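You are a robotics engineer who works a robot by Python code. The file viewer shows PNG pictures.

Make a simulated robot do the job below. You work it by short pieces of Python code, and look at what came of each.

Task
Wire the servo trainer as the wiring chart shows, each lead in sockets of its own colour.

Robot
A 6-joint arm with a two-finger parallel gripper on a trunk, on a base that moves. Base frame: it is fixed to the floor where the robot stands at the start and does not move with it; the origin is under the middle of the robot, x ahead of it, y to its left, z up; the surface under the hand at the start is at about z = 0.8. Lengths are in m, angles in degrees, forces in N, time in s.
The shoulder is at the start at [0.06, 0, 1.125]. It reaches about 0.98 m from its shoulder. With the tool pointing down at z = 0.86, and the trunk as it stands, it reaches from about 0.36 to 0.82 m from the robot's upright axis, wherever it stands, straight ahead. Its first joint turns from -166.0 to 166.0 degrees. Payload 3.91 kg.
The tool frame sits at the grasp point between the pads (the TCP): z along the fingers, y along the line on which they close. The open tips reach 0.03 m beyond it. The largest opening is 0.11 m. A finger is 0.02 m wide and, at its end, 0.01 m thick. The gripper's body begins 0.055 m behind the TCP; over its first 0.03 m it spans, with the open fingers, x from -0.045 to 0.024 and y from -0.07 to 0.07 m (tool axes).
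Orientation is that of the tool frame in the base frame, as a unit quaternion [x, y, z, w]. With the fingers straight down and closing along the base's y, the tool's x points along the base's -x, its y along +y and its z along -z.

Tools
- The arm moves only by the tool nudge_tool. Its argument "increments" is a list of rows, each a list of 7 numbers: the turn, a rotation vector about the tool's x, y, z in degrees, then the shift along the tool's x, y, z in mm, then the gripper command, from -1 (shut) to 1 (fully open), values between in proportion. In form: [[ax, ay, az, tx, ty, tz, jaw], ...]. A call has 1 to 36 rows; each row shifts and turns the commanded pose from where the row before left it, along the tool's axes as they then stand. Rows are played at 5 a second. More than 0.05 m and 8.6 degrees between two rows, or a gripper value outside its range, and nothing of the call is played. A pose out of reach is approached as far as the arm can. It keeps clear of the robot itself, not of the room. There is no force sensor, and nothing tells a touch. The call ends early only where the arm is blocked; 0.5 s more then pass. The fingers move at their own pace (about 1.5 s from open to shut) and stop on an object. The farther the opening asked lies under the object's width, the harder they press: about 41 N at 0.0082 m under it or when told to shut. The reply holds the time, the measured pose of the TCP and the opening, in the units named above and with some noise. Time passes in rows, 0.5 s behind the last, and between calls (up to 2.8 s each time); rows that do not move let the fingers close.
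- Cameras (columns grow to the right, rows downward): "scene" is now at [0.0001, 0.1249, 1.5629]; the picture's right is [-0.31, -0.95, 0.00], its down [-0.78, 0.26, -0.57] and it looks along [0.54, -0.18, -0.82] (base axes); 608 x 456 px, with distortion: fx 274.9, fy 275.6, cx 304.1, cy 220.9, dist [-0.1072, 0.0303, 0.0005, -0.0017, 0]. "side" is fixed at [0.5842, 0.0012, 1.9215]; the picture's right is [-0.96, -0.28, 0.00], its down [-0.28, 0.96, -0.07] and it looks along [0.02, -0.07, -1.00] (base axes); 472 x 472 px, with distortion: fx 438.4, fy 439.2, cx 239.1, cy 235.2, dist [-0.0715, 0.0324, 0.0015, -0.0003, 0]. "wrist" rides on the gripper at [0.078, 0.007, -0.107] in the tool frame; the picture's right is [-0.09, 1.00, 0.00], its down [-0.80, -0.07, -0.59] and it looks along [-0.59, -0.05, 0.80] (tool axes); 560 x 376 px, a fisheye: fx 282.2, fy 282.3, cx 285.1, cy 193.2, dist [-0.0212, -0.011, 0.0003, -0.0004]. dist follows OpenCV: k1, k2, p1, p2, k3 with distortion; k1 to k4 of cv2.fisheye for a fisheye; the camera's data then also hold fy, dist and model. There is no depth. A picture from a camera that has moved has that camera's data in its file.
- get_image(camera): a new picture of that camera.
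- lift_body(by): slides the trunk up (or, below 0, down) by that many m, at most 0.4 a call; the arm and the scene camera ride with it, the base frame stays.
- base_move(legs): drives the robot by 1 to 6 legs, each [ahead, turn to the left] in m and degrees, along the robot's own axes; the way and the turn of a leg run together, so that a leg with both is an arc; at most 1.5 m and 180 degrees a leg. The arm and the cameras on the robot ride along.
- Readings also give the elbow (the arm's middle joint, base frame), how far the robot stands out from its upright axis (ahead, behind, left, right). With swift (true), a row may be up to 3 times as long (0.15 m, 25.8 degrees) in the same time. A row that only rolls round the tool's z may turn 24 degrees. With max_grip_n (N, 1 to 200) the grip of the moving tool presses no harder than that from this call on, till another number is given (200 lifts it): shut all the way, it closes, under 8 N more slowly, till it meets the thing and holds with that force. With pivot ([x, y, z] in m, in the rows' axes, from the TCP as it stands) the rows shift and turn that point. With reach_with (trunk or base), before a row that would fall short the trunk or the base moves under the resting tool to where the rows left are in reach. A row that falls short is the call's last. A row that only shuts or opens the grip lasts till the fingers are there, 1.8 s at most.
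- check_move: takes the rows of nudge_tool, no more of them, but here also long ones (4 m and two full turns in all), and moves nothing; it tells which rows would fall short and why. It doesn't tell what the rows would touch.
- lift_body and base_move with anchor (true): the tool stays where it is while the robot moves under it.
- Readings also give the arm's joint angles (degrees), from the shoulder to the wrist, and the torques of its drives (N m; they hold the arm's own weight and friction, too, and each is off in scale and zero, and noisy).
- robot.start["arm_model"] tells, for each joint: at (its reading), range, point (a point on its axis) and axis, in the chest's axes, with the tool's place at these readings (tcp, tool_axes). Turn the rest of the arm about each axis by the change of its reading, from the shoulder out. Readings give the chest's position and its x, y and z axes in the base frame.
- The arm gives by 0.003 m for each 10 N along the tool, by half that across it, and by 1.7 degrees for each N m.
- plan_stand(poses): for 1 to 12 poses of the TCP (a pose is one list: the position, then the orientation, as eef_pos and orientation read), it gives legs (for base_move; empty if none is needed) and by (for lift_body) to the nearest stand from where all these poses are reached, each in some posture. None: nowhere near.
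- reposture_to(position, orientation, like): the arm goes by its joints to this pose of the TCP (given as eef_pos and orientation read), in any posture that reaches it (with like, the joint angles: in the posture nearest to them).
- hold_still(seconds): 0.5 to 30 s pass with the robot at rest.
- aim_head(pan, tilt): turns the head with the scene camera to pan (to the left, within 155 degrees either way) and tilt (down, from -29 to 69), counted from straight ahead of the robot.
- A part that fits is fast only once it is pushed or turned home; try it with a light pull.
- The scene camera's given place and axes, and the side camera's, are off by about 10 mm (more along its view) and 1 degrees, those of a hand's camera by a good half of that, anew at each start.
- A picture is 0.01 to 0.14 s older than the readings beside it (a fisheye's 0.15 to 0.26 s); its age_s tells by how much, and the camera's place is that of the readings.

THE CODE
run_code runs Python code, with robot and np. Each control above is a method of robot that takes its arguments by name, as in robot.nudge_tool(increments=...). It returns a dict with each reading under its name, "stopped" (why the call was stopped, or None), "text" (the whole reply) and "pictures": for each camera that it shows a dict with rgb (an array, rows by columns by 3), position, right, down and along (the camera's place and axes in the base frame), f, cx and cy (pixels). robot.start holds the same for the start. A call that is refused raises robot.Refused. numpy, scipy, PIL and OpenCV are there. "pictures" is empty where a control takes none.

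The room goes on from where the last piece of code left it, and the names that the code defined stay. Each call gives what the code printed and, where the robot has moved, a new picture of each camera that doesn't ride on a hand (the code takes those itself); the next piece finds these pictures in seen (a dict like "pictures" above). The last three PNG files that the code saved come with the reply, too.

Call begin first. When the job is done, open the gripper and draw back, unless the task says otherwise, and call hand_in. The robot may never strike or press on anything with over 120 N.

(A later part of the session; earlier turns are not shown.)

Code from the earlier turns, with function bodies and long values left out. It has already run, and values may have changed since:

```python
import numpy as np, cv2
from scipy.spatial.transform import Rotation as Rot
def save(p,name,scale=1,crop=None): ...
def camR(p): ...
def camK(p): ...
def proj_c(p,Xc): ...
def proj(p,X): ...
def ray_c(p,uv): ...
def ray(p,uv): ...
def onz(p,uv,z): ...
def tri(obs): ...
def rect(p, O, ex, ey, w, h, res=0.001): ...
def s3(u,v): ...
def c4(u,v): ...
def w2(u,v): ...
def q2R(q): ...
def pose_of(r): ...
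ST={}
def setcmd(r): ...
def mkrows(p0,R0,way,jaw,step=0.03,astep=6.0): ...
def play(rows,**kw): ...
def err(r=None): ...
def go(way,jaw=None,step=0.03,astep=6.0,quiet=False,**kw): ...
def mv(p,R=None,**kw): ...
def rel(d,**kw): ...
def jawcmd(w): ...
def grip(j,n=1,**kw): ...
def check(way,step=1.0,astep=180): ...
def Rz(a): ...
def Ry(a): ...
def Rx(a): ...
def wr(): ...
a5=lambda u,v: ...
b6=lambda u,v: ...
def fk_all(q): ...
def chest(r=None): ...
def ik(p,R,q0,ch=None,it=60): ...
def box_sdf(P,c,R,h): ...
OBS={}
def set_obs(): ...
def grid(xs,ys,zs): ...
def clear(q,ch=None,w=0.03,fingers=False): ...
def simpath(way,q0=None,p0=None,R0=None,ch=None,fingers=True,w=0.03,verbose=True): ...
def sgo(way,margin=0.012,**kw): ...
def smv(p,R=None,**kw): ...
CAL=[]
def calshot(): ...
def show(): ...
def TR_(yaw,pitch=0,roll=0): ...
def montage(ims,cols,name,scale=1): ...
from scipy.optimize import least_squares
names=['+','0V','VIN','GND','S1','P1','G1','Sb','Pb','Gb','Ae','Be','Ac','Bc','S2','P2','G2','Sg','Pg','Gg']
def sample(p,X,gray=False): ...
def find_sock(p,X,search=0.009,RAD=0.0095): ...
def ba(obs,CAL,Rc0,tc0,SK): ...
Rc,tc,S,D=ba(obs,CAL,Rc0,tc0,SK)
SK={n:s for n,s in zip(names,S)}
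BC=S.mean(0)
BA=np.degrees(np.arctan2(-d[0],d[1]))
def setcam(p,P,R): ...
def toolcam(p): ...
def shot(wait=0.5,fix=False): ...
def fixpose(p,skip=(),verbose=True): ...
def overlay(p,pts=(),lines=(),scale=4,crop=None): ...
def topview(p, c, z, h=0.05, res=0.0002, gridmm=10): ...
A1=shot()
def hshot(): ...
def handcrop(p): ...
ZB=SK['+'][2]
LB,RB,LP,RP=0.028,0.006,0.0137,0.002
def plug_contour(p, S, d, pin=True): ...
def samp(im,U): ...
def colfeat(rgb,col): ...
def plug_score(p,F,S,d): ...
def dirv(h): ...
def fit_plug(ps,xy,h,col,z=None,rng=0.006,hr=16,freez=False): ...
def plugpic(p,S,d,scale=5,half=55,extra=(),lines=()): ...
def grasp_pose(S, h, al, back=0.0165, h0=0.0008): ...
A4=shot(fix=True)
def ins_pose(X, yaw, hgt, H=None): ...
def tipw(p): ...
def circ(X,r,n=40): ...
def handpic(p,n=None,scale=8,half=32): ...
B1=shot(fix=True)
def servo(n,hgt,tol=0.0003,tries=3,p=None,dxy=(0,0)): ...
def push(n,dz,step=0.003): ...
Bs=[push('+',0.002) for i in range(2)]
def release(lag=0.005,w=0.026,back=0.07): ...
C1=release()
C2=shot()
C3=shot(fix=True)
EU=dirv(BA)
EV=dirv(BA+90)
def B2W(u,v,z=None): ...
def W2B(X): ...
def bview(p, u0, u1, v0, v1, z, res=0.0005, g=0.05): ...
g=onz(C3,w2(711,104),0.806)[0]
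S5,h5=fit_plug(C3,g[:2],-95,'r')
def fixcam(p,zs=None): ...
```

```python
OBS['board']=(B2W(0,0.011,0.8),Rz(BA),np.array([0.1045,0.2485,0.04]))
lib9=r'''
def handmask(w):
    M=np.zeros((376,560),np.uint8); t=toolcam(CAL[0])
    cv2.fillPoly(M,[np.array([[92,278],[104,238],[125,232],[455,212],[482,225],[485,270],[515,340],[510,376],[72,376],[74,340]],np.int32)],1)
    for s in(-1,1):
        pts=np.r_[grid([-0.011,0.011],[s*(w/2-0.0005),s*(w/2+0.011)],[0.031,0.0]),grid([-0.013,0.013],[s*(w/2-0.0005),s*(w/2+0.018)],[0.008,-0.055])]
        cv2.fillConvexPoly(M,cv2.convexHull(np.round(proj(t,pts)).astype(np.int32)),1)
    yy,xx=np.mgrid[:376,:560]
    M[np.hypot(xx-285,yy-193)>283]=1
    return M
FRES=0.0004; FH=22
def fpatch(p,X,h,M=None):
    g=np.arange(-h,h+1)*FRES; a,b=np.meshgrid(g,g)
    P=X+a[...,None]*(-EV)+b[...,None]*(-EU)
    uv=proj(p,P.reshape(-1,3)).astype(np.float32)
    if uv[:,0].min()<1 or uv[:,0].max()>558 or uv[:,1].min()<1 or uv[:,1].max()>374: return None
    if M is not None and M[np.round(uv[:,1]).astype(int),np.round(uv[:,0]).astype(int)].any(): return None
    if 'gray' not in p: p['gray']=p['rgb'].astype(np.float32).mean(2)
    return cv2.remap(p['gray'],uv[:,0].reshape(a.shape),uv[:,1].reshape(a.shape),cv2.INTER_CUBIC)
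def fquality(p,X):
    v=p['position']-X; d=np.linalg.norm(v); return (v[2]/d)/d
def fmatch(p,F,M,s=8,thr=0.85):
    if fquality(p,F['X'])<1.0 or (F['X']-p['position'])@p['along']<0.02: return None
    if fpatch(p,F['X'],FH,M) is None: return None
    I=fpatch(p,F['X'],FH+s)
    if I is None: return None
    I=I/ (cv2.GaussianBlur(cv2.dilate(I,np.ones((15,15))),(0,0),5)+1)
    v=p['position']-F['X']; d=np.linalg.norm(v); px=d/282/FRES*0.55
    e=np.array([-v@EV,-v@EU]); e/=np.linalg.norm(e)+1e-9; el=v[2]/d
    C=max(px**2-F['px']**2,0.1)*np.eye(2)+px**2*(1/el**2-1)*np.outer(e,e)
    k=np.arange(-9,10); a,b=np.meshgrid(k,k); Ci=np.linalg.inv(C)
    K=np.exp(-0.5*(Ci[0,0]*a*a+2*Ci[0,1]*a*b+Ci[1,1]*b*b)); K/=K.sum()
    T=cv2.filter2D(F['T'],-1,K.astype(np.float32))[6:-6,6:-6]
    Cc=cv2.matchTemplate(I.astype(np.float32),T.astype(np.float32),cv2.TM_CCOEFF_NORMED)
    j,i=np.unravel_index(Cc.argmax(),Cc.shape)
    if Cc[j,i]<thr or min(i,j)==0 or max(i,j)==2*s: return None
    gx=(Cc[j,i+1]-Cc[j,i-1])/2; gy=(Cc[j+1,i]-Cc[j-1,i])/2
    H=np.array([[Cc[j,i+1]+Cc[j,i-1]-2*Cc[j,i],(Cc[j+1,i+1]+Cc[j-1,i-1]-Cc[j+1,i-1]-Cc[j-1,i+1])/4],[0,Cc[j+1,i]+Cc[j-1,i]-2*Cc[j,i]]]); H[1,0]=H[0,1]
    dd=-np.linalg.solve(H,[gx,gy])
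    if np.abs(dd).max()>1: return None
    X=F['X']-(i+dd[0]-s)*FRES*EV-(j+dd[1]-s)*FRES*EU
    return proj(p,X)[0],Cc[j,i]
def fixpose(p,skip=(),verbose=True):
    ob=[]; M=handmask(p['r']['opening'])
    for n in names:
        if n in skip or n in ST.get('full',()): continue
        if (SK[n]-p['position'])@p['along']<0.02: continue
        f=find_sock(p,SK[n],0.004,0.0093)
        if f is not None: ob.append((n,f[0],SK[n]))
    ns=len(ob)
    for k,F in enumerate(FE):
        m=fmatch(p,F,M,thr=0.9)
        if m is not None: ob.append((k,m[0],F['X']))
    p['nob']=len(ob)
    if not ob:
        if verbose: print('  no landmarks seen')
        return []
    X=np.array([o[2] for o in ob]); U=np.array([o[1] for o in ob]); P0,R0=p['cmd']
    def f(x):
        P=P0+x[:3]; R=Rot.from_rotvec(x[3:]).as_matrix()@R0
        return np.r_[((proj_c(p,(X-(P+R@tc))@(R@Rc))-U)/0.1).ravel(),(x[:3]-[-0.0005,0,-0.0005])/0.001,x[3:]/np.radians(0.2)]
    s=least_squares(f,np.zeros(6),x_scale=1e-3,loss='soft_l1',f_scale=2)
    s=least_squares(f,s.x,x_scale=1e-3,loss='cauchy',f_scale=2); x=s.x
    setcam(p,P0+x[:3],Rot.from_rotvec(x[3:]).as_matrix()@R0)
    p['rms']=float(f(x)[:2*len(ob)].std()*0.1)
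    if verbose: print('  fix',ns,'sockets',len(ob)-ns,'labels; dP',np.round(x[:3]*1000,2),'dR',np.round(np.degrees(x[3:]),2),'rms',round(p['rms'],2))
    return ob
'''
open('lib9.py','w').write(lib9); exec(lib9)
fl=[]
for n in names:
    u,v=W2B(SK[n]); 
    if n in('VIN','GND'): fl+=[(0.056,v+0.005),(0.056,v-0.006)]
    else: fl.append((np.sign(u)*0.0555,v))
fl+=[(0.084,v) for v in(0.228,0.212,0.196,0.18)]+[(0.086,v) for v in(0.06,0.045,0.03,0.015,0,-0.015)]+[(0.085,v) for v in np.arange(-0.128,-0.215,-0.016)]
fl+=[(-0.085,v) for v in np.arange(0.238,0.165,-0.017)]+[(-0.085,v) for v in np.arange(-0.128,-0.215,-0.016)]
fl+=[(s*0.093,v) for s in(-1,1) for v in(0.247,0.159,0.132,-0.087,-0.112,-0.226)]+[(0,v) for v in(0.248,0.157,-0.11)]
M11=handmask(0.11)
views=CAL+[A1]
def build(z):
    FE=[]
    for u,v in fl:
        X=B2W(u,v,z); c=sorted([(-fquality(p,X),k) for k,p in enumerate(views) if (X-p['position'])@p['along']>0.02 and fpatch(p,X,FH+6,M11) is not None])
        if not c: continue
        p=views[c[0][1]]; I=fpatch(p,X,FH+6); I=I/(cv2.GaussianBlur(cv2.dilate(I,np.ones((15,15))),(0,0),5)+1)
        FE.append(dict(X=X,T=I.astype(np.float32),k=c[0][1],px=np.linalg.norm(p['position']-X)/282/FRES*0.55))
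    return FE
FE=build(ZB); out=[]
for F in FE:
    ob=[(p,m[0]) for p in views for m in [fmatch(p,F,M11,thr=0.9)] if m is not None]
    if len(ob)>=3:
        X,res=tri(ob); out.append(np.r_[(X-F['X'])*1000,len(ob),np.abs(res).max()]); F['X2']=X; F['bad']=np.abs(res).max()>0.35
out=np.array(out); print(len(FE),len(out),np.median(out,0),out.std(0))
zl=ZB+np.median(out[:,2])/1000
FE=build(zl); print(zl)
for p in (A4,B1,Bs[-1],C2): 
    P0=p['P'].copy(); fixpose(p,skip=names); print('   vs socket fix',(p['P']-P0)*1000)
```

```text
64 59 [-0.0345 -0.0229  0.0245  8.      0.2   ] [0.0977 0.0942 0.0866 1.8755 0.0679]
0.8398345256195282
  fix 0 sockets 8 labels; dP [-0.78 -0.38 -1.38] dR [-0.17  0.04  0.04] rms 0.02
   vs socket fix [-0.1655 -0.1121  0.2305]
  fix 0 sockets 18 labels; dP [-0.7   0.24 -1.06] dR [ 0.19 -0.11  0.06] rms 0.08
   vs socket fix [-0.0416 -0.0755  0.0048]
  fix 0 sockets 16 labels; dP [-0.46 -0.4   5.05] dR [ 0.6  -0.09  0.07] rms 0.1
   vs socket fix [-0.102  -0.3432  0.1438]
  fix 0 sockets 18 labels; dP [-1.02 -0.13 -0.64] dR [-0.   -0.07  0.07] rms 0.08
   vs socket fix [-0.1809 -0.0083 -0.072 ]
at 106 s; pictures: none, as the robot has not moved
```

```python
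lib10=r'''
def backof(al): return float(np.interp(al,[0,15,30,45,60],[0.024,0.0235,0.019,0.0165,0.0165]))
def grab(S,h,col,al,w=0.026,via=(),dyaw=0,pre=0.03,margin=0.006,force=200,minscore=4.5,rng=0.004,back=None):
    back=backof(al) if back is None else back
    P,R=grasp_pose(S,h+dyaw,al,back)
    sgo(list(via)+[(P+[0,0,pre],R)],jaw=jawcmd(w),margin=margin,quiet=True)
    a=shot(fix=True); ST['pics']=[a]
    S,h=fit_plug(a,S[:2],h,col,z=S[2],rng=rng,hr=8); ST['pics']=[plugpic(a,S,dirv(h),4,50)]
    mid=S-0.014*dirv(h); S_=mid+0.014*dirv(h+dyaw)
    P,R=grasp_pose(S_,h+dyaw,al,back)
    smv(P-(a['P']-a['cmd'][0])+[0,0,0.005],R,margin=min(margin,0.004),quiet=True,step=0.015)
    a=shot(); fixpose(a,verbose=False)
    S,h=fit_plug(a,S[:2],h,col,z=S[2],rng=0.002,hr=0); ST['pics'].append(plugpic(a,S,dirv(h),4,50))
    mid=S-0.014*dirv(h); S_=mid+0.014*dirv(h+dyaw)
    P,R=grasp_pose(S_,h+dyaw,al,back)
    off=(a['P']-a['cmd'][0]) if a['nob'] else np.array([0,0,-0.0005])
    mv(P-off,R,quiet=True)
    grip(-1,max_grip_n=force)
    a=shot(fix=True); ST['ga']=a
    S2,h2=fit_plug(a,S_[:2],h+dyaw,col,z=S[2],rng=0.002,hr=0)
    St=a['R'].T@(S2-a['P']); hh=a['R'][:,0]*[1,1,0]+a['R'][:,2]*[1,1,0]; dt=a['R'].T@(hh/np.linalg.norm(hh))
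    print('  in tool',St,dt,'corner z',round((a['P']+a['R']@[-0.01,0,0.03])[2],4),'moved mm',np.round((S2-S_)*1000,1))
    St[1]=0.00025; dt[1]=0; dt/=np.linalg.norm(dt); ST['H']=(St+0.0003*dt,dt); ST['al']=al; ST['col']=col
    ST['pics'].append(handpic(a,scale=5,half=40))
    return a
def lay_pose(S,h,dz=0.0):
    St,dt=ST['H']; al=np.degrees(np.arctan2(dt[2],dt[0])); R=TR_(h+180,al)
    return np.array(S)+[0,0,dz]-R@St,R
def lay(S,h,via=(),w=0.026,up=0.03,margin=0.006):
    P,R=lay_pose(S,h,0.0012)
    sgo(list(via)+[(P+[0,0,0.012],R)],margin=margin,quiet=True); smv(P,R,margin=min(margin,0.004),quiet=True)
    grip(jawcmd(w)); rel([0,0,up],quiet=True,step=0.015)
'''
open('lib10.py','w').write(lib10); exec(lib10)
P,R=grasp_pose(S5,h5,35)
a=grab(S5,h5,'r',35,w=0.024,via=[(P+[0,0.01,0.09],R)],margin=0.003)
montage(ST['pics'],3,'p.png')
```

```text
fix 9 sockets 19 labels; dP [-0.42  0.39 -1.53] dR [-0.06 -0.14 -0.18] rms 0.06
  plug shoulder [0.4858 0.1099 0.806 ] heading -89.4 score 10.8
  plug shoulder [0.486  0.1098 0.806 ] heading -89.2 score 10.8
opening 0.0107
  fix 9 sockets 9 labels; dP [-0.82  0.23 -0.91] dR [-0.02  0.11  0.17] rms 0.05
  plug shoulder [0.4859 0.1093 0.806 ] heading -90.0 score 10.5
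  in tool [0.0091 0.0004 0.037 ] [0.819  0.0003 0.5738] corner z 0.8008 moved mm [-0.1 -0.5  0. ]
at 112 s; pictures: scene, side, p.png
```

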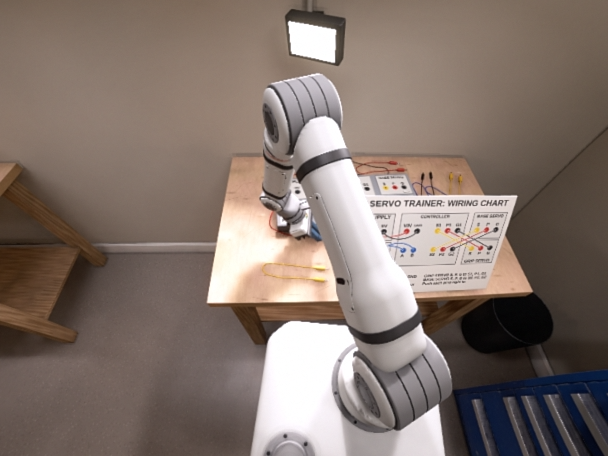

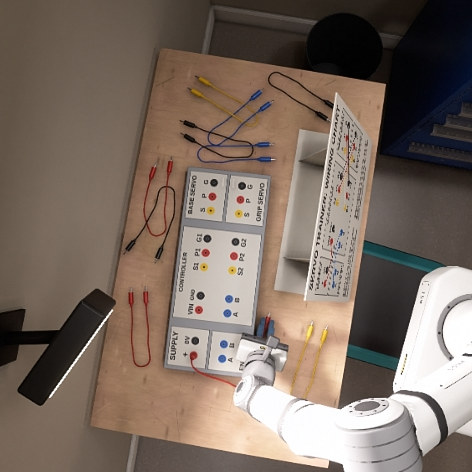

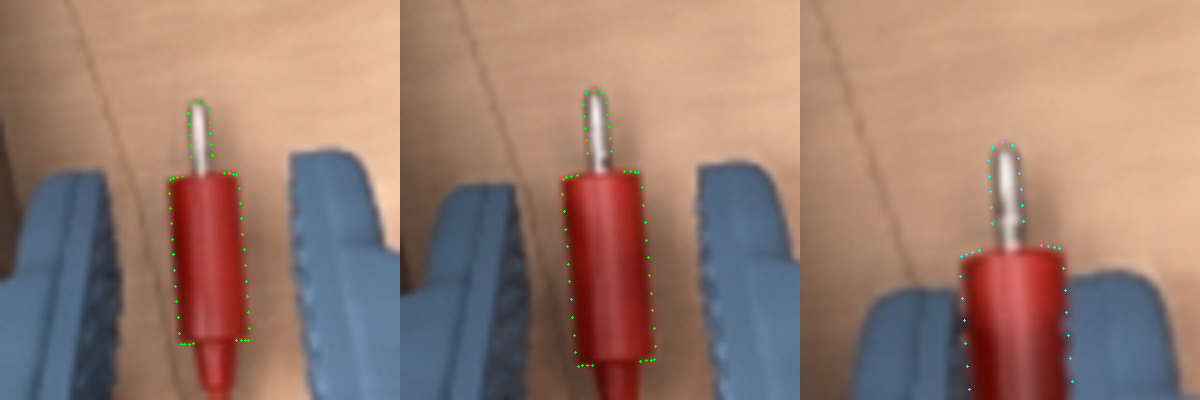

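```python
rel([0,0.005,0.012],quiet=True)
Sx=B2W(-0.175,0.155,0.806); hx=BA-90
lay(Sx,hx,margin=0.003)
a=grab(Sx,hx,'r',60,rng=0.006)
montage(ST['pics'],3,'p.png')
```

```text
opening 0.0261
  fix 13 sockets 23 labels; dP [-1.58 -0.14 -0.86] dR [-0.08 -0.25 -0.07] rms 0.1
  plug shoulder [0.4327 0.151  0.806 ] heading -101.4 score 4.9
  sim ok True maxjump 4.0 q [-41.  65.   0.  93. -33.  78. -14.] [(-0.003, 'body', 'board', 0), (0.009, 'fing', 'table', 0), (0.024, 'body', 'table', 0), (0.029, 'fing', 'board', 0)]
Traceback (most recent call last):
  File "code22", line 5, in <module>
    a=grab(Sx,hx,'r',60,rng=0.006)
RuntimeError: path refused True [(-0.003, 'body', 'board', 0)] 3.9943377722639113
at 118 s; pictures: scene, side
```

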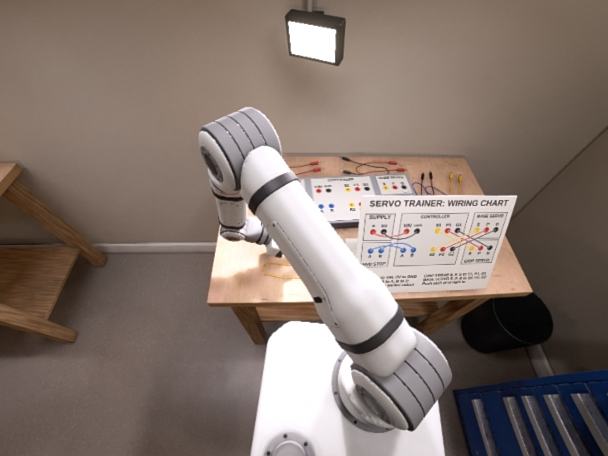

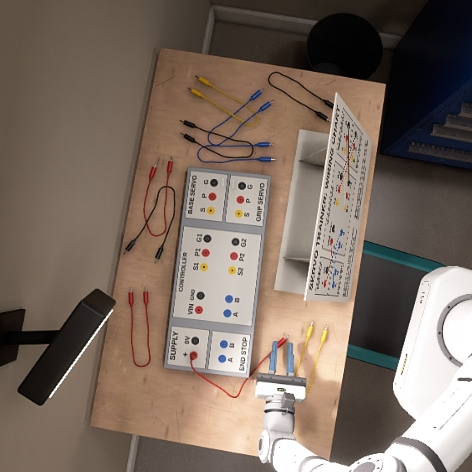

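```python
a=shot(fix=True)
montage([ST['pics'][0],bview(a,-0.24,-0.1,0.11,0.25,0.806,0.00035,0.02)],2,'p.png'); save(a,'w.png',1.5)
```

```text
fix 13 sockets 23 labels; dP [-1.66 -0.22 -0.79] dR [-0.06 -0.24 -0.08] rms 0.1
at 118 s; pictures: scene, side, p.png, w.png
```

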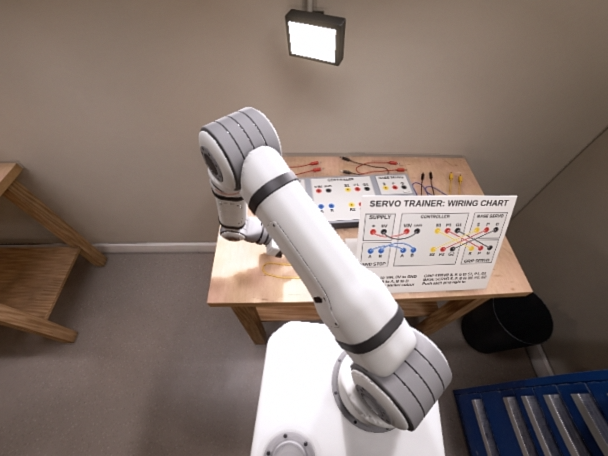

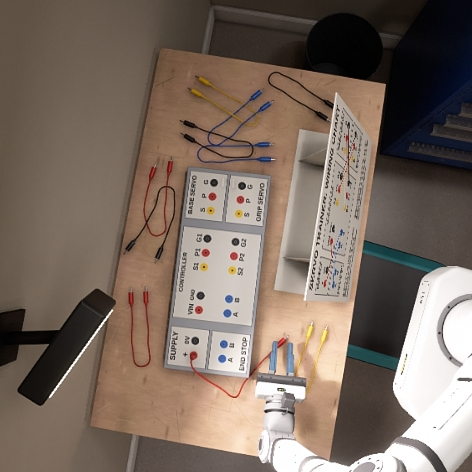

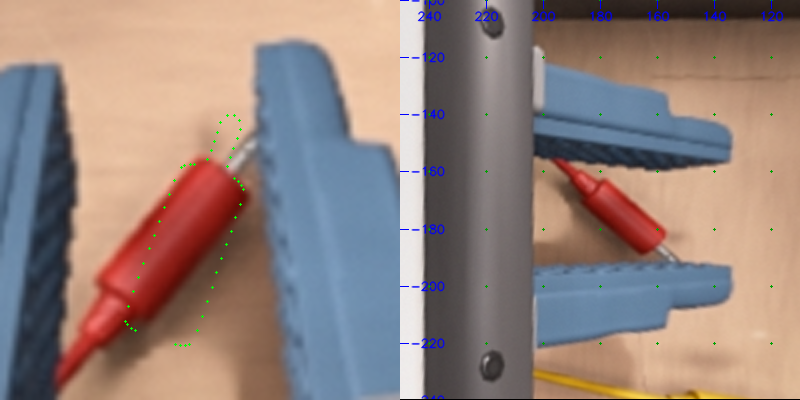

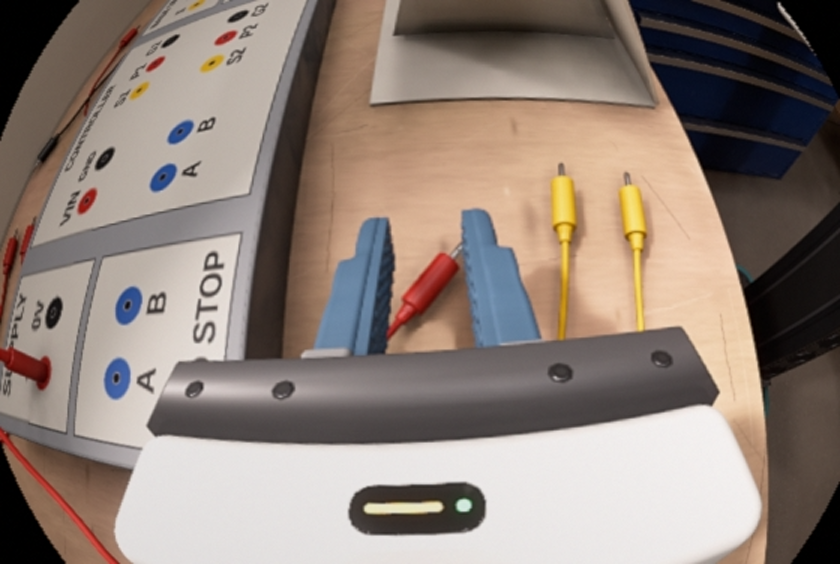

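```python
lib11=r'''
def measure_hand(Sg,h,col,z=None,rng=0.002):
    a=shot(fix=True); ST['ga']=a
    S2,h2=fit_plug(a,Sg[:2],h,col,z=Sg[2],rng=rng,hr=0)
    St=a['R'].T@(S2-a['P']); hh=a['R'][:,0]*[1,1,0]+a['R'][:,2]*[1,1,0]; dt=a['R'].T@(hh/np.linalg.norm(hh))
    c=a['P']+a['R']@[-0.01,0,0.03]
    print('  in tool',St,dt,'corner z',round(c[2],4),'back',round((S2-c)@dirv(h2),4),'moved mm',np.round((S2-Sg)*1000,1))
    St[1]=0.00025; dt[1]=0; dt/=np.linalg.norm(dt); ST['H']=(St+0.0002*dt,dt); ST['col']=col
    ST['pics'].append(handpic(a,scale=5,half=40))
    return a
def retilt(S,h,al=60,via=(),margin=0.006,w=0.0145):
    col=ST['col']; S=np.array(S,float)
    P,R=lay_pose(S,h,0.001)
    sgo(list(via)+[(P+[0,0,0.008],R)],margin=margin,quiet=True)
    a=shot(); fixpose(a,verbose=False); off=a['P']-a['cmd'][0]
    P,R=lay_pose(S,h,0.0003)
    mv(P-off,R,quiet=True)
    grip(jawcmd(w))
    St,dt=ST['H']; al0=np.degrees(np.arctan2(dt[2],dt[0])); b0=(St-[-0.01,0,0.03])@dt
    n=max(1,int(np.ceil(abs(al-al0)/6))); way=[]
    for i in range(1,n+1):
        Pi,Ri=grasp_pose(S,h,al0+(al-al0)*i/n,b0+(0.0165-b0)*i/n,0.0016); way.append((Pi-off,Ri))
    sgo(way,margin=min(margin,0.004),quiet=True)
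    a=shot(); fixpose(a,verbose=False); off=a['P']-a['cmd'][0]
    S2,h2=fit_plug(a,S[:2],h,col,z=S[2],rng=0.004,hr=8); ST['pics']=[plugpic(a,S2,dirv(h2),4,50)]
    S_=S+dirv(h)*((S2-S)@dirv(h))
    P,R=grasp_pose(S_,h,al); mv(P-off,R,quiet=True)
    grip(-1)
    return measure_hand(S_,h,col)
'''
open('lib11.py','w').write(lib11); exec(lib11)
g=B2W(-0.185,0.160,0.806)
S6,h6=fit_plug(a,g[:2],BA-90-42,'r')
P,R=grasp_pose(S6,h6,35)
a=grab(S6,h6,'r',35,w=0.026,via=[(ST['p']+[0,0,0.03],TR_(100,40))],margin=0.003)
pics=ST['pics']
a=retilt(B2W(-0.177,0.155,0.806),BA-90,via=[(ST['p']+[0,0,0.008],ST['R'])],margin=0.003)
montage(pics+ST['pics'],5,'p.png',0.8)
```

```text
plug shoulder [0.4307 0.1504 0.806 ] heading -120.9 score 10.4
  fix 8 sockets 11 labels; dP [-0.88 -0.76 -0.68] dR [-0.36  0.01 -0.14] rms 0.07
  plug shoulder [0.4308 0.1505 0.806 ] heading -121.2 score 11.2
  plug shoulder [0.4309 0.1502 0.806 ] heading -120.5 score 10.3
opening 0.0106
  fix 5 sockets 3 labels; dP [-1.65 -0.88 -1.37] dR [-0.37  0.03 -0.09] rms 0.02
  plug shoulder [0.4309 0.1504 0.806 ] heading -120.3 score 10.3
  in tool [0.0077 0.     0.0362] [ 0.8158 -0.0005  0.5783] corner z 0.8008 moved mm [-0.   0.2  0. ]
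opening 0.0125
  plug shoulder [0.4358 0.1491 0.806 ] heading -92.6 score 8.6
opening 0.0109
  fix 11 sockets 15 labels; dP [-0.75 -0.43 -1.28] dR [-0.24 -0.13  0.11] rms 0.05
  plug shoulder [0.4383 0.1526 0.806 ] heading -80.3 score 9.7
  in tool [ 0.0014 -0.0002  0.0388] [0.4961 0.0004 0.8682] corner z 0.8005 back 0.0133 moved mm [-0.5  3.   0. ]
at 133 s; pictures: scene, side, p.png
```

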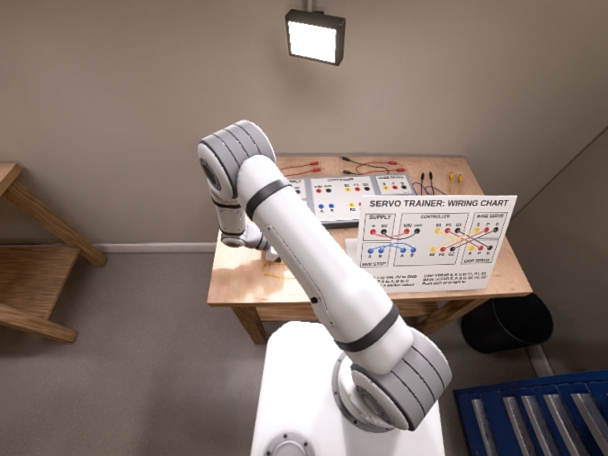

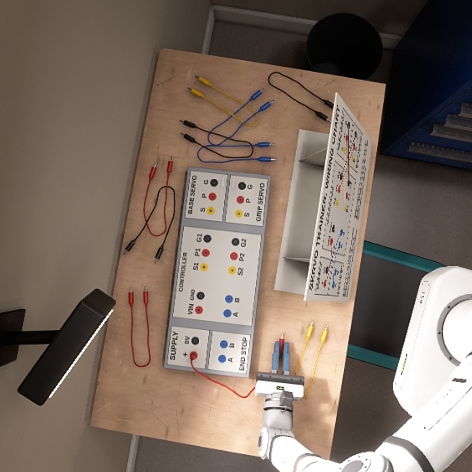

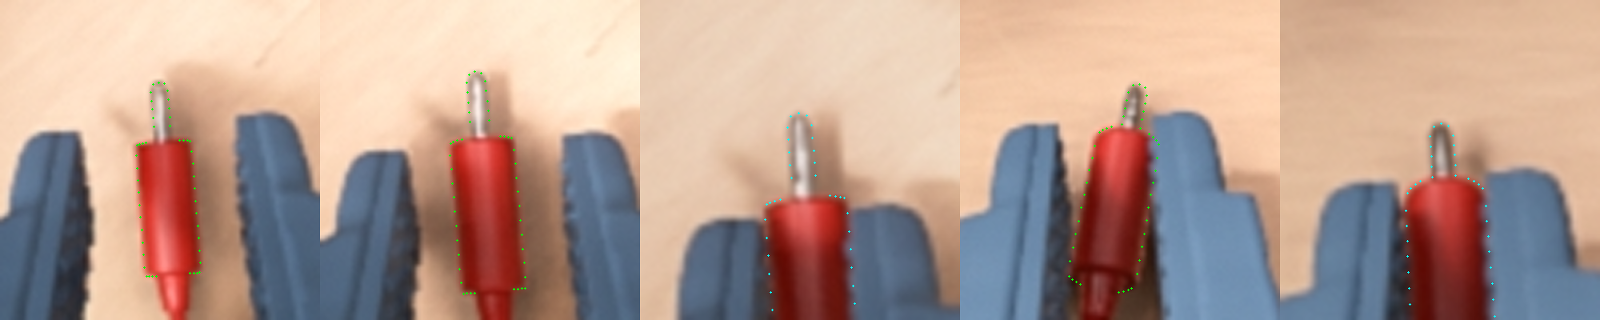

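```python
def tip_pose(u,v,z,yaw,pitch=None):
    St,dt=ST['H']; al=np.degrees(np.arctan2(dt[2],dt[0]))
    R=TR_(yaw,al-90 if pitch is None else pitch)
    return B2W(u,v,z)-R@(St+LP*dt),R
rel([0,0,0.03],quiet=True)
way=[tip_pose(-0.17,0.22,0.90,100,20),tip_pose(-0.1,0.38,0.90,100),tip_pose(0.08,0.41,0.90,100),tip_pose(0.17,0.30,0.90,100),tip_pose(0.17,0.11,0.89,100),tip_pose(0.035,0.111,0.865,100),ins_pose(SK['VIN'],100,0.012)]
sgo(way,step=0.02)
B1=shot(fix=True); print('tip',(tipw(B1)-SK['VIN'])*1000)
montage([handpic(B1,'VIN',scale=5,half=52),cv2.resize(B1['rgb'],None,fx=1.4,fy=1.4)],2,'p.png')
```

```text
at [0.6583 0.1189 0.9004] err mm [-1.1 -2.3  0.3] deg [-0.12 -0.2   0.19] open 0.0109 q [-1.8, 53.6, 0.0, 85.3, 38.2, 52.6, -125.1]
  fix 6 sockets 16 labels; dP [-0.68 -0.49 -1.03] dR [-0.05  0.07  0.21] rms 0.13
tip [-0.8005 -0.5481 10.9557]
at 146 s; pictures: scene, side, p.png
```

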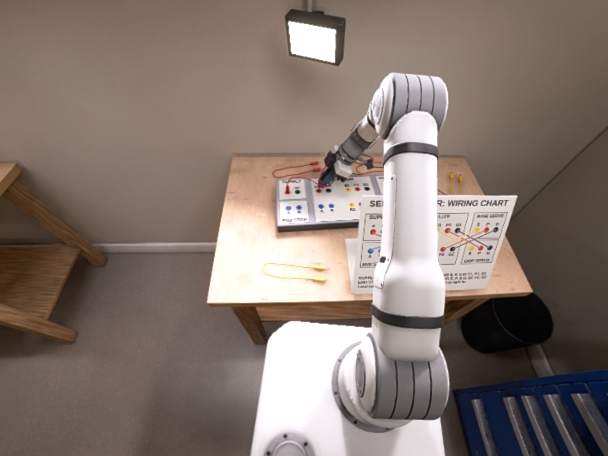

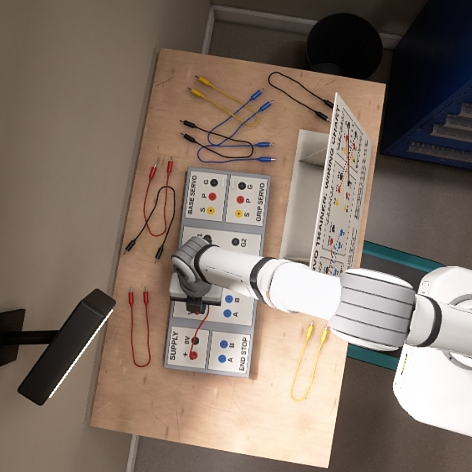

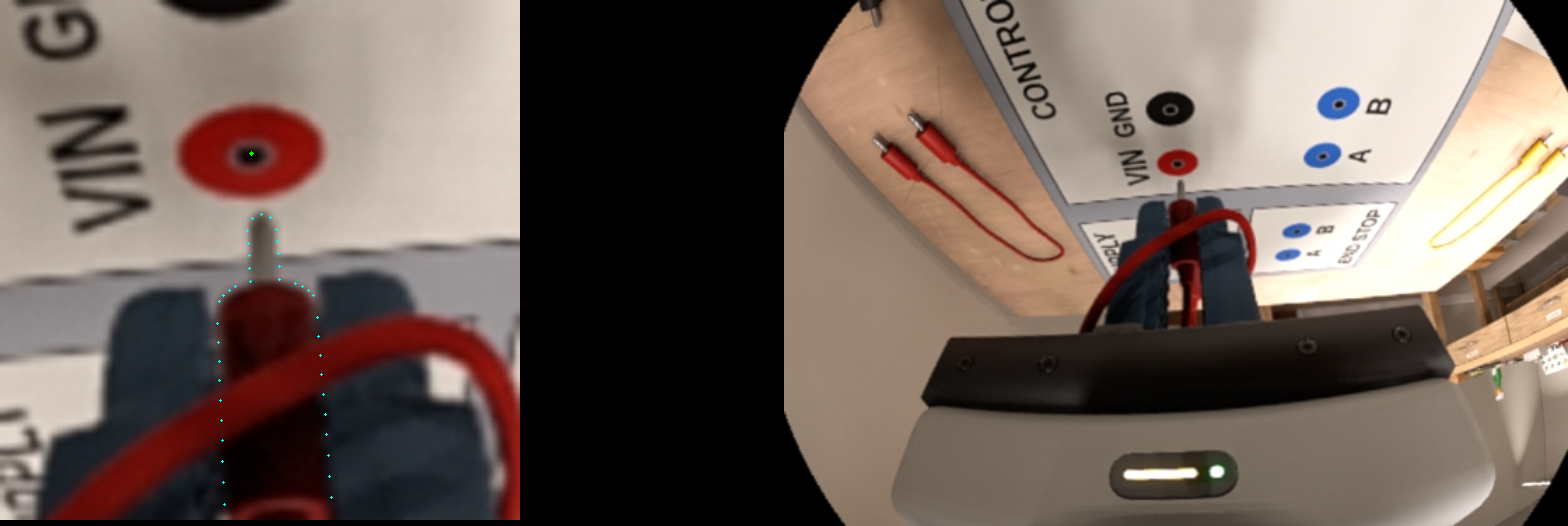

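```python
lib12=r'''
def push(n,dz,step=0.003,verbose=True):
    rel([0,0,-dz],quiet=True,step=step)
    p=shot(); ob=fixpose(p,skip=[n],verbose=False)
    p['tip']=(tipw(p)-SK[n])*1000; p['lag']=(p['P']-p['cmd'][0])*1000
    if verbose: print('  push: tip',np.round(p['tip'],2),'lag',np.round(p['lag'],1),len(ob),'q2 torque',p['r']['joint torques'][1])
    return p
def enter(n,p=None):
    b=servo(n,0.002,tol=0.00045,tries=2,p=p); l0=(b['P']-b['cmd'][0])[2]*1000; ST['l0']=l0
    c=push(n,(tipw(b)-SK[n])[2]+0.0045)
    ST['pics']=[handpic(b,n,scale=6),handpic(c,n,scale=6)]
    return c['tip'][2]<-2.3
def seat(n):
    l0=ST['l0']; p=push(n,0.006); last=p['tip'][2]; tot=0
    if p['lag'][2]-l0>6: print('  JAM?'); return False
    p=push(n,0.006); last=p['tip'][2]
    for i in range(5):
        if p['lag'][2]-l0>9: break
        p=push(n,0.002)
        if last-p['tip'][2]<0.35 and p['tip'][2]<-12.8 and p['lag'][2]-l0>5: break
        last=p['tip'][2]
    ST['pics'].append(handpic(p,n,scale=6)); ST['lagz']=p['lag'][2]-l0
    return p['tip'][2]<-12.8 and p['lag'][2]-l0>5
'''
open('lib12.py','w').write(lib12); exec(lib12)
ok=enter('VIN',B1); print(ok)
if ok: print(seat('VIN'))
montage(ST['pics'],3,'p.png')
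```

```text
tip-socket mm [-0.8  -0.55 10.96] lag [-0.68 -0.49 -1.03]
  tip-socket mm [-0.45  0.02  2.19] lag [-1.15 -0.46 -0.84]
  push: tip [-0.21  0.77 -3.4 ] lag [-0.9  0.1  0.2] 20 q2 torque -24.38
True
  push: tip [-0.2   0.78 -8.47] lag [-0.9 -0.1  1. ] 14 q2 torque -22.2
  push: tip [ -0.19   0.78 -12.75] lag [-0.8 -0.1  2.8] 6 q2 torque -20.92
  push: tip [ -0.18   0.79 -14.36] lag [-0.7 -0.1  3.1] 6 q2 torque -20.36
  push: tip [ -0.23   0.89 -14.35] lag [-0.8 -0.2  5.1] 4 q2 torque -18.65
True
at 152 s; pictures: scene, side, p.png
```

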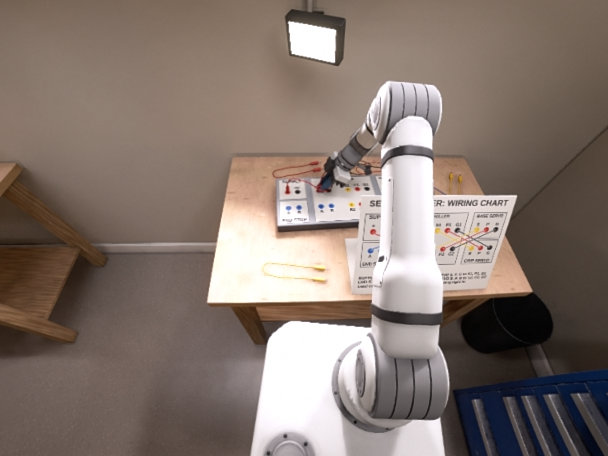

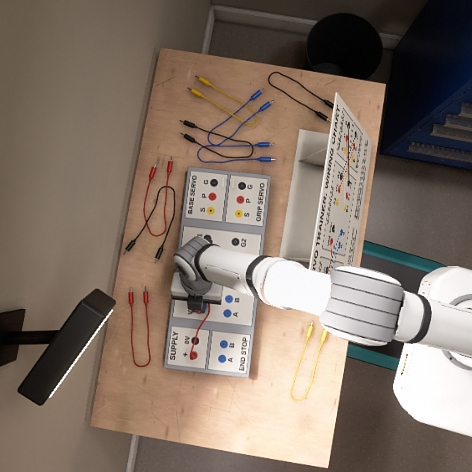

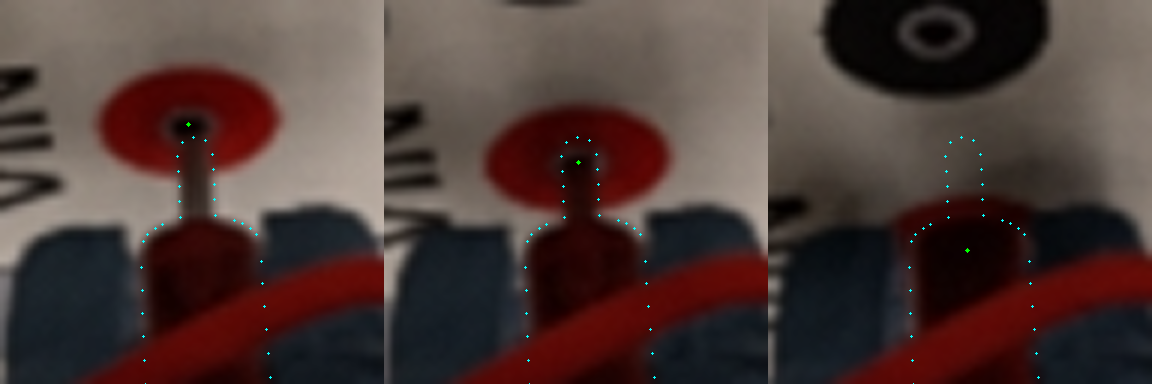

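```python
ST['full'].append('VIN')
rel([0,0,0.005],quiet=True); grip(jawcmd(0.02))
ims=[]
for i in range(3):
    mv(ST['p']-0.018*ST['R'][:,2],quiet=True,step=0.009); ims.append(shot())
montage([i['rgb'][40:280,160:420] for i in ims],3,'p.png',2)
```

```text
opening 0.0199
at 157 s; pictures: scene, side, p.png
```

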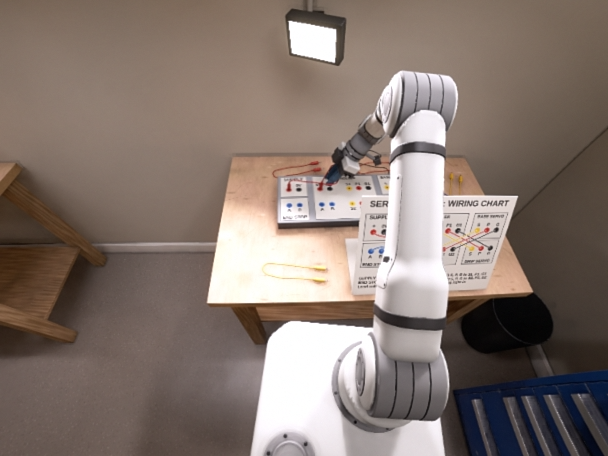

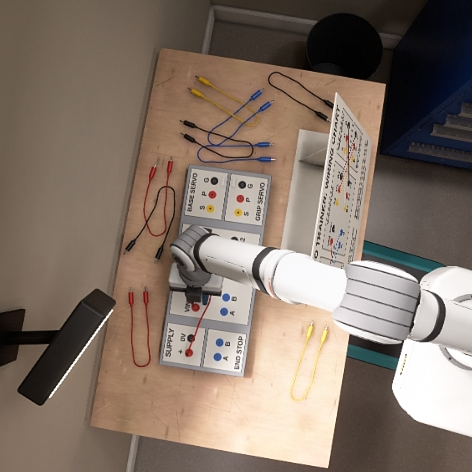

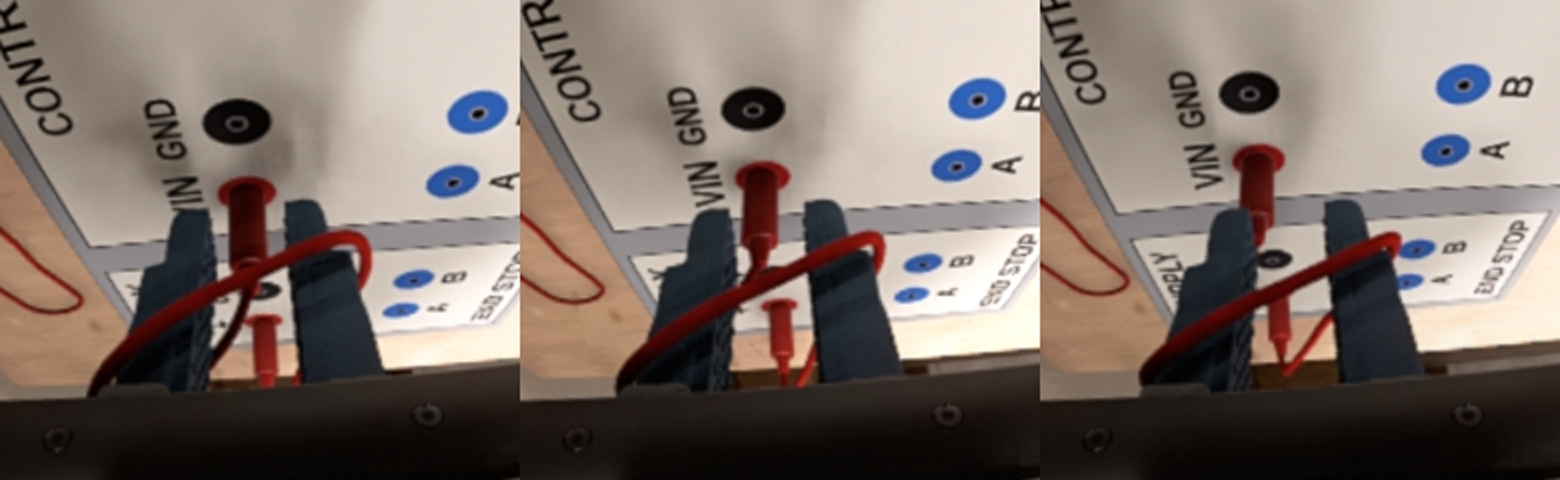

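```python
mv(ST['p']+0.015*ST['R'][:,2]+0.004*EV,quiet=True,step=0.008)
a=shot(); ST['pa']=a
lib13=r'''
SKB={n:W2B(SK[n]) for n in names}
for F in FE: F['uv']=W2B(F['X'])
BC0=BC.copy(); BA0=BA
def setboard(c,ang):
    global BC,BA,EU,EV
    BC=np.array([c[0],c[1],ZB]); BA=ang; EU=dirv(BA); EV=dirv(BA+90)
    for n in names: SK[n]=B2W(*SKB[n])
    for F in FE: F['X']=B2W(*F['uv'])
    OBS['board']=(B2W(0,0.011,0.8),Rz(BA),np.array([0.1045,0.2485,0.04]))
def findboard(ps,search=0.013):
    src=[];dst=[]
    for p in ps:
        for n in names:
            if n in ST['full'] or (SK[n]-p['position'])@p['along']<0.02: continue
            f=find_sock(p,SK[n],search,0.0093)
            if f is not None: src.append(SKB[n]); dst.append(f[2][:2])
    src=np.array(src); dst=np.array(dst)
    f=lambda x:((src@Rz(x[2]*100)[:2,:2].T+x[:2])-dst).ravel()*1000
    s=least_squares(f,[BC[0],BC[1],BA/100],loss='soft_l1',x_scale=1e-3)
    setboard(s.x[:2],s.x[2]*100)
    print('board from',len(src),'rms',round(f(s.x).std(),2),'shift mm',np.round((BC-BC0)*1000,1),'turn',round(BA-BA0,2))
'''
open('lib13.py','w').write(lib13); exec(lib13)
findboard([a])
sc=robot.get_image(camera='scene')['pictures']['scene']; sd=robot.get_image(camera='side')['pictures']['side']
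montage([cv2.resize(sc['rgb'][140:215,275:375],None,fx=7,fy=7,interpolation=cv2.INTER_CUBIC),cv2.resize(a['rgb'][60:300,130:450],None,fx=2.2,fy=2.2,interpolation=cv2.INTER_CUBIC)],2,'p.png')
print(a['r']['joint torques'])
```

```text
board from 4 rms 0.21 shift mm [ 6.9 -1.8 -0. ] turn -1.8
[0.55, -24.74, -0.74, -6.68, 0.31, 0.45, -0.06]
at 159 s; pictures: scene, side, p.png
```

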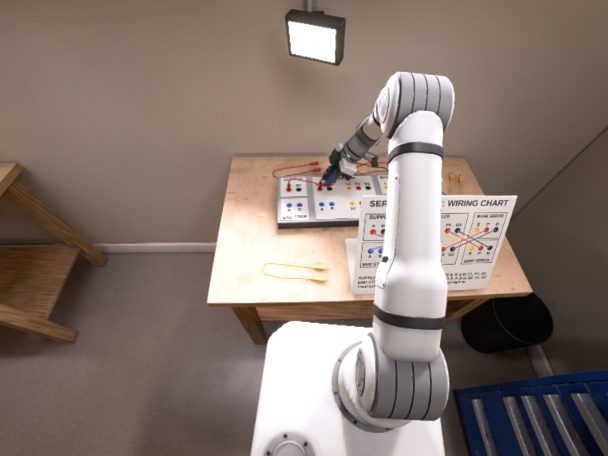

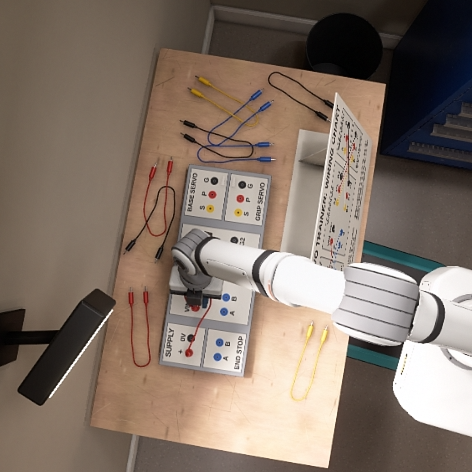

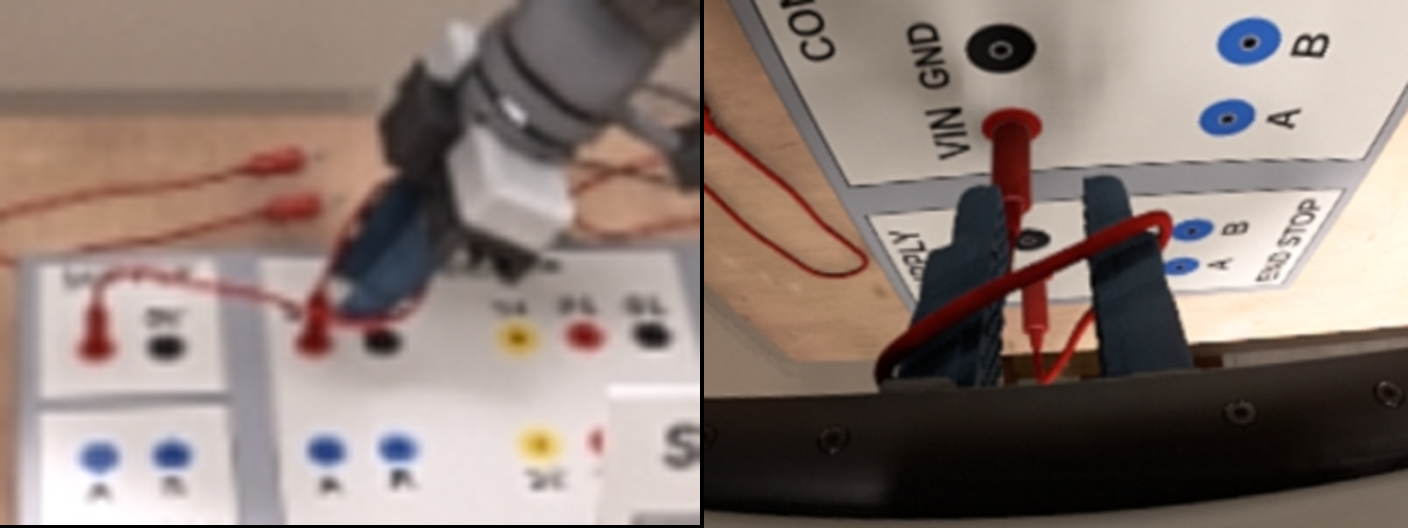

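```python
def tipnow(): return ST['p']+ST['R']@[0,0,0.03]
def ftip(X,R): return (np.array(X)-R@[0,0,0.03],R)
def peek(name='p.png',crop=(275,130,375,215)):
    a=shot(); fixpose(a)
    sc=robot.get_image(camera='scene')['pictures']['scene']
    montage([cv2.resize(sc['rgb'][crop[1]:crop[3],crop[0]:crop[2]],None,fx=6,fy=6,interpolation=cv2.INTER_CUBIC),cv2.resize(a['rgb'][60:300,130:450],None,fx=2,fy=2,interpolation=cv2.INTER_CUBIC)],2,name)
    print(a['r']['joint torques']); return a
T=tipnow(); print(W2B(T),T[2]-ZB)
sgo([ftip(T+0.015*EV+[0,0,0.005],TR_(100,-24)),ftip(T+0.04*EV+[0,0,0.005],TR_(100,-5))],step=0.008,astep=3)
a=peek()
```

```text
[0.0266 0.0966] 0.041456118267386266
at [0.6531 0.155  0.9166] err mm [-1.8 -3.3  0.4] deg [-0.43 -0.14 -0.26] open 0.02 q [-13.1, 48.9, 0.0, 86.8, 6.5, 44.1, -91.3]
  fix 5 sockets 17 labels; dP [ 0.36 -1.49 -0.74] dR [-0.33 -0.16 -0.39] rms 0.07
[-2.47, -24.79, -0.8, -7.93, 0.86, 0.0, -0.14]
at 162 s; pictures: scene, side, p.png
```

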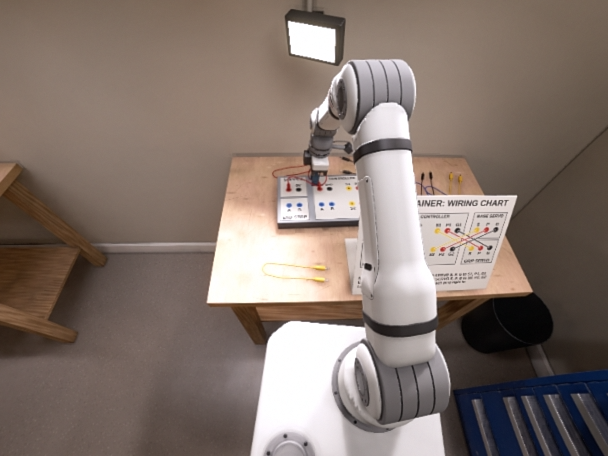

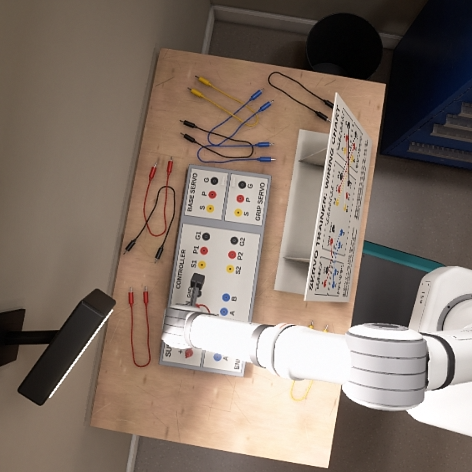

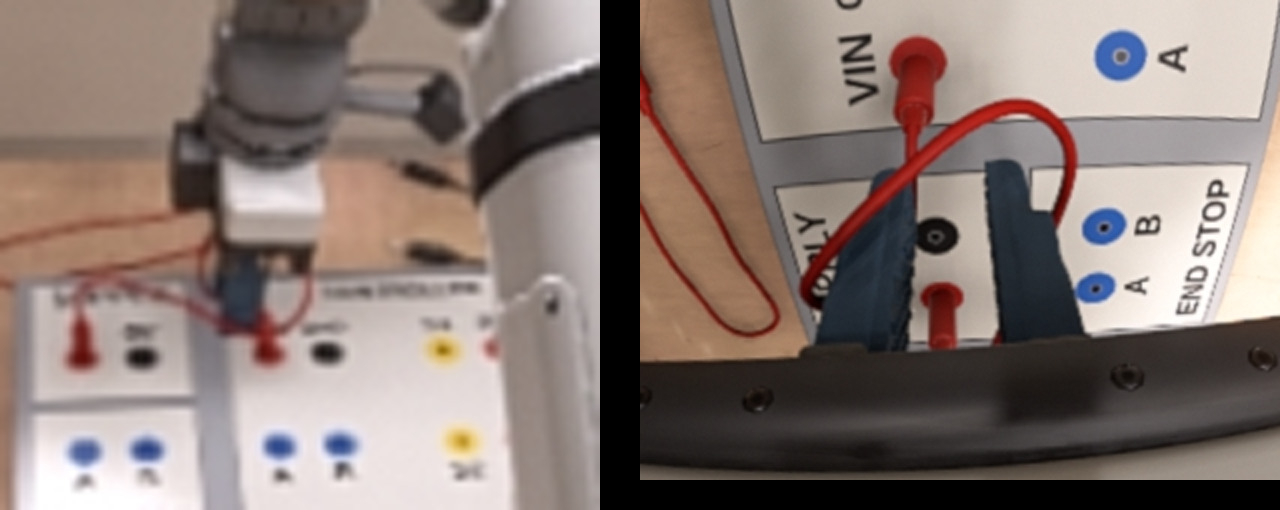

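```python
def fuv(u,v,h,R): return ftip(B2W(u,v,ZB+h),R)
T=tipnow(); print(W2B(T),T[2]-ZB)
R=TR_(100,-5)
sgo([fuv(0.028,0.095,0.044,R)],step=0.008,astep=3)
a=peek('p0.png')
sgo([fuv(0.012,0.09,0.044,R),fuv(-0.005,0.105,0.044,R)],step=0.008,astep=3)
a=peek()
```

```text
[0.0266 0.1366] 0.046456118267386715
at [0.6612 0.1144 0.9119] err mm [-1.2 -2.9 -1.8] deg [ 0.15 -0.34 -0.11] open 0.02 q [-9.2, 49.0, 0.0, 87.1, 7.2, 43.9, -95.9]
  fix 5 sockets 12 labels; dP [ 0.04  0.36 -0.68] dR [-0.03 -0.18 -0.23] rms 0.11
[0.69, -23.51, -0.77, -7.01, -0.02, 0.14, -0.05]
at [0.6263 0.1196 0.9143] err mm [-2.  -2.8  0.6] deg [-0.26 -0.29 -0.27] open 0.02 q [-10.2, 45.5, 0.0, 94.7, 7.6, 39.8, -95.4]
  fix 3 sockets 16 labels; dP [-0.1  -0.44 -0.01] dR [-0.1  -0.19 -0.26] rms 0.11
[0.26, -22.16, -0.77, -6.8, 0.11, 0.12, -0.09]
at 167 s; pictures: scene, side, p0.png, p.png
```

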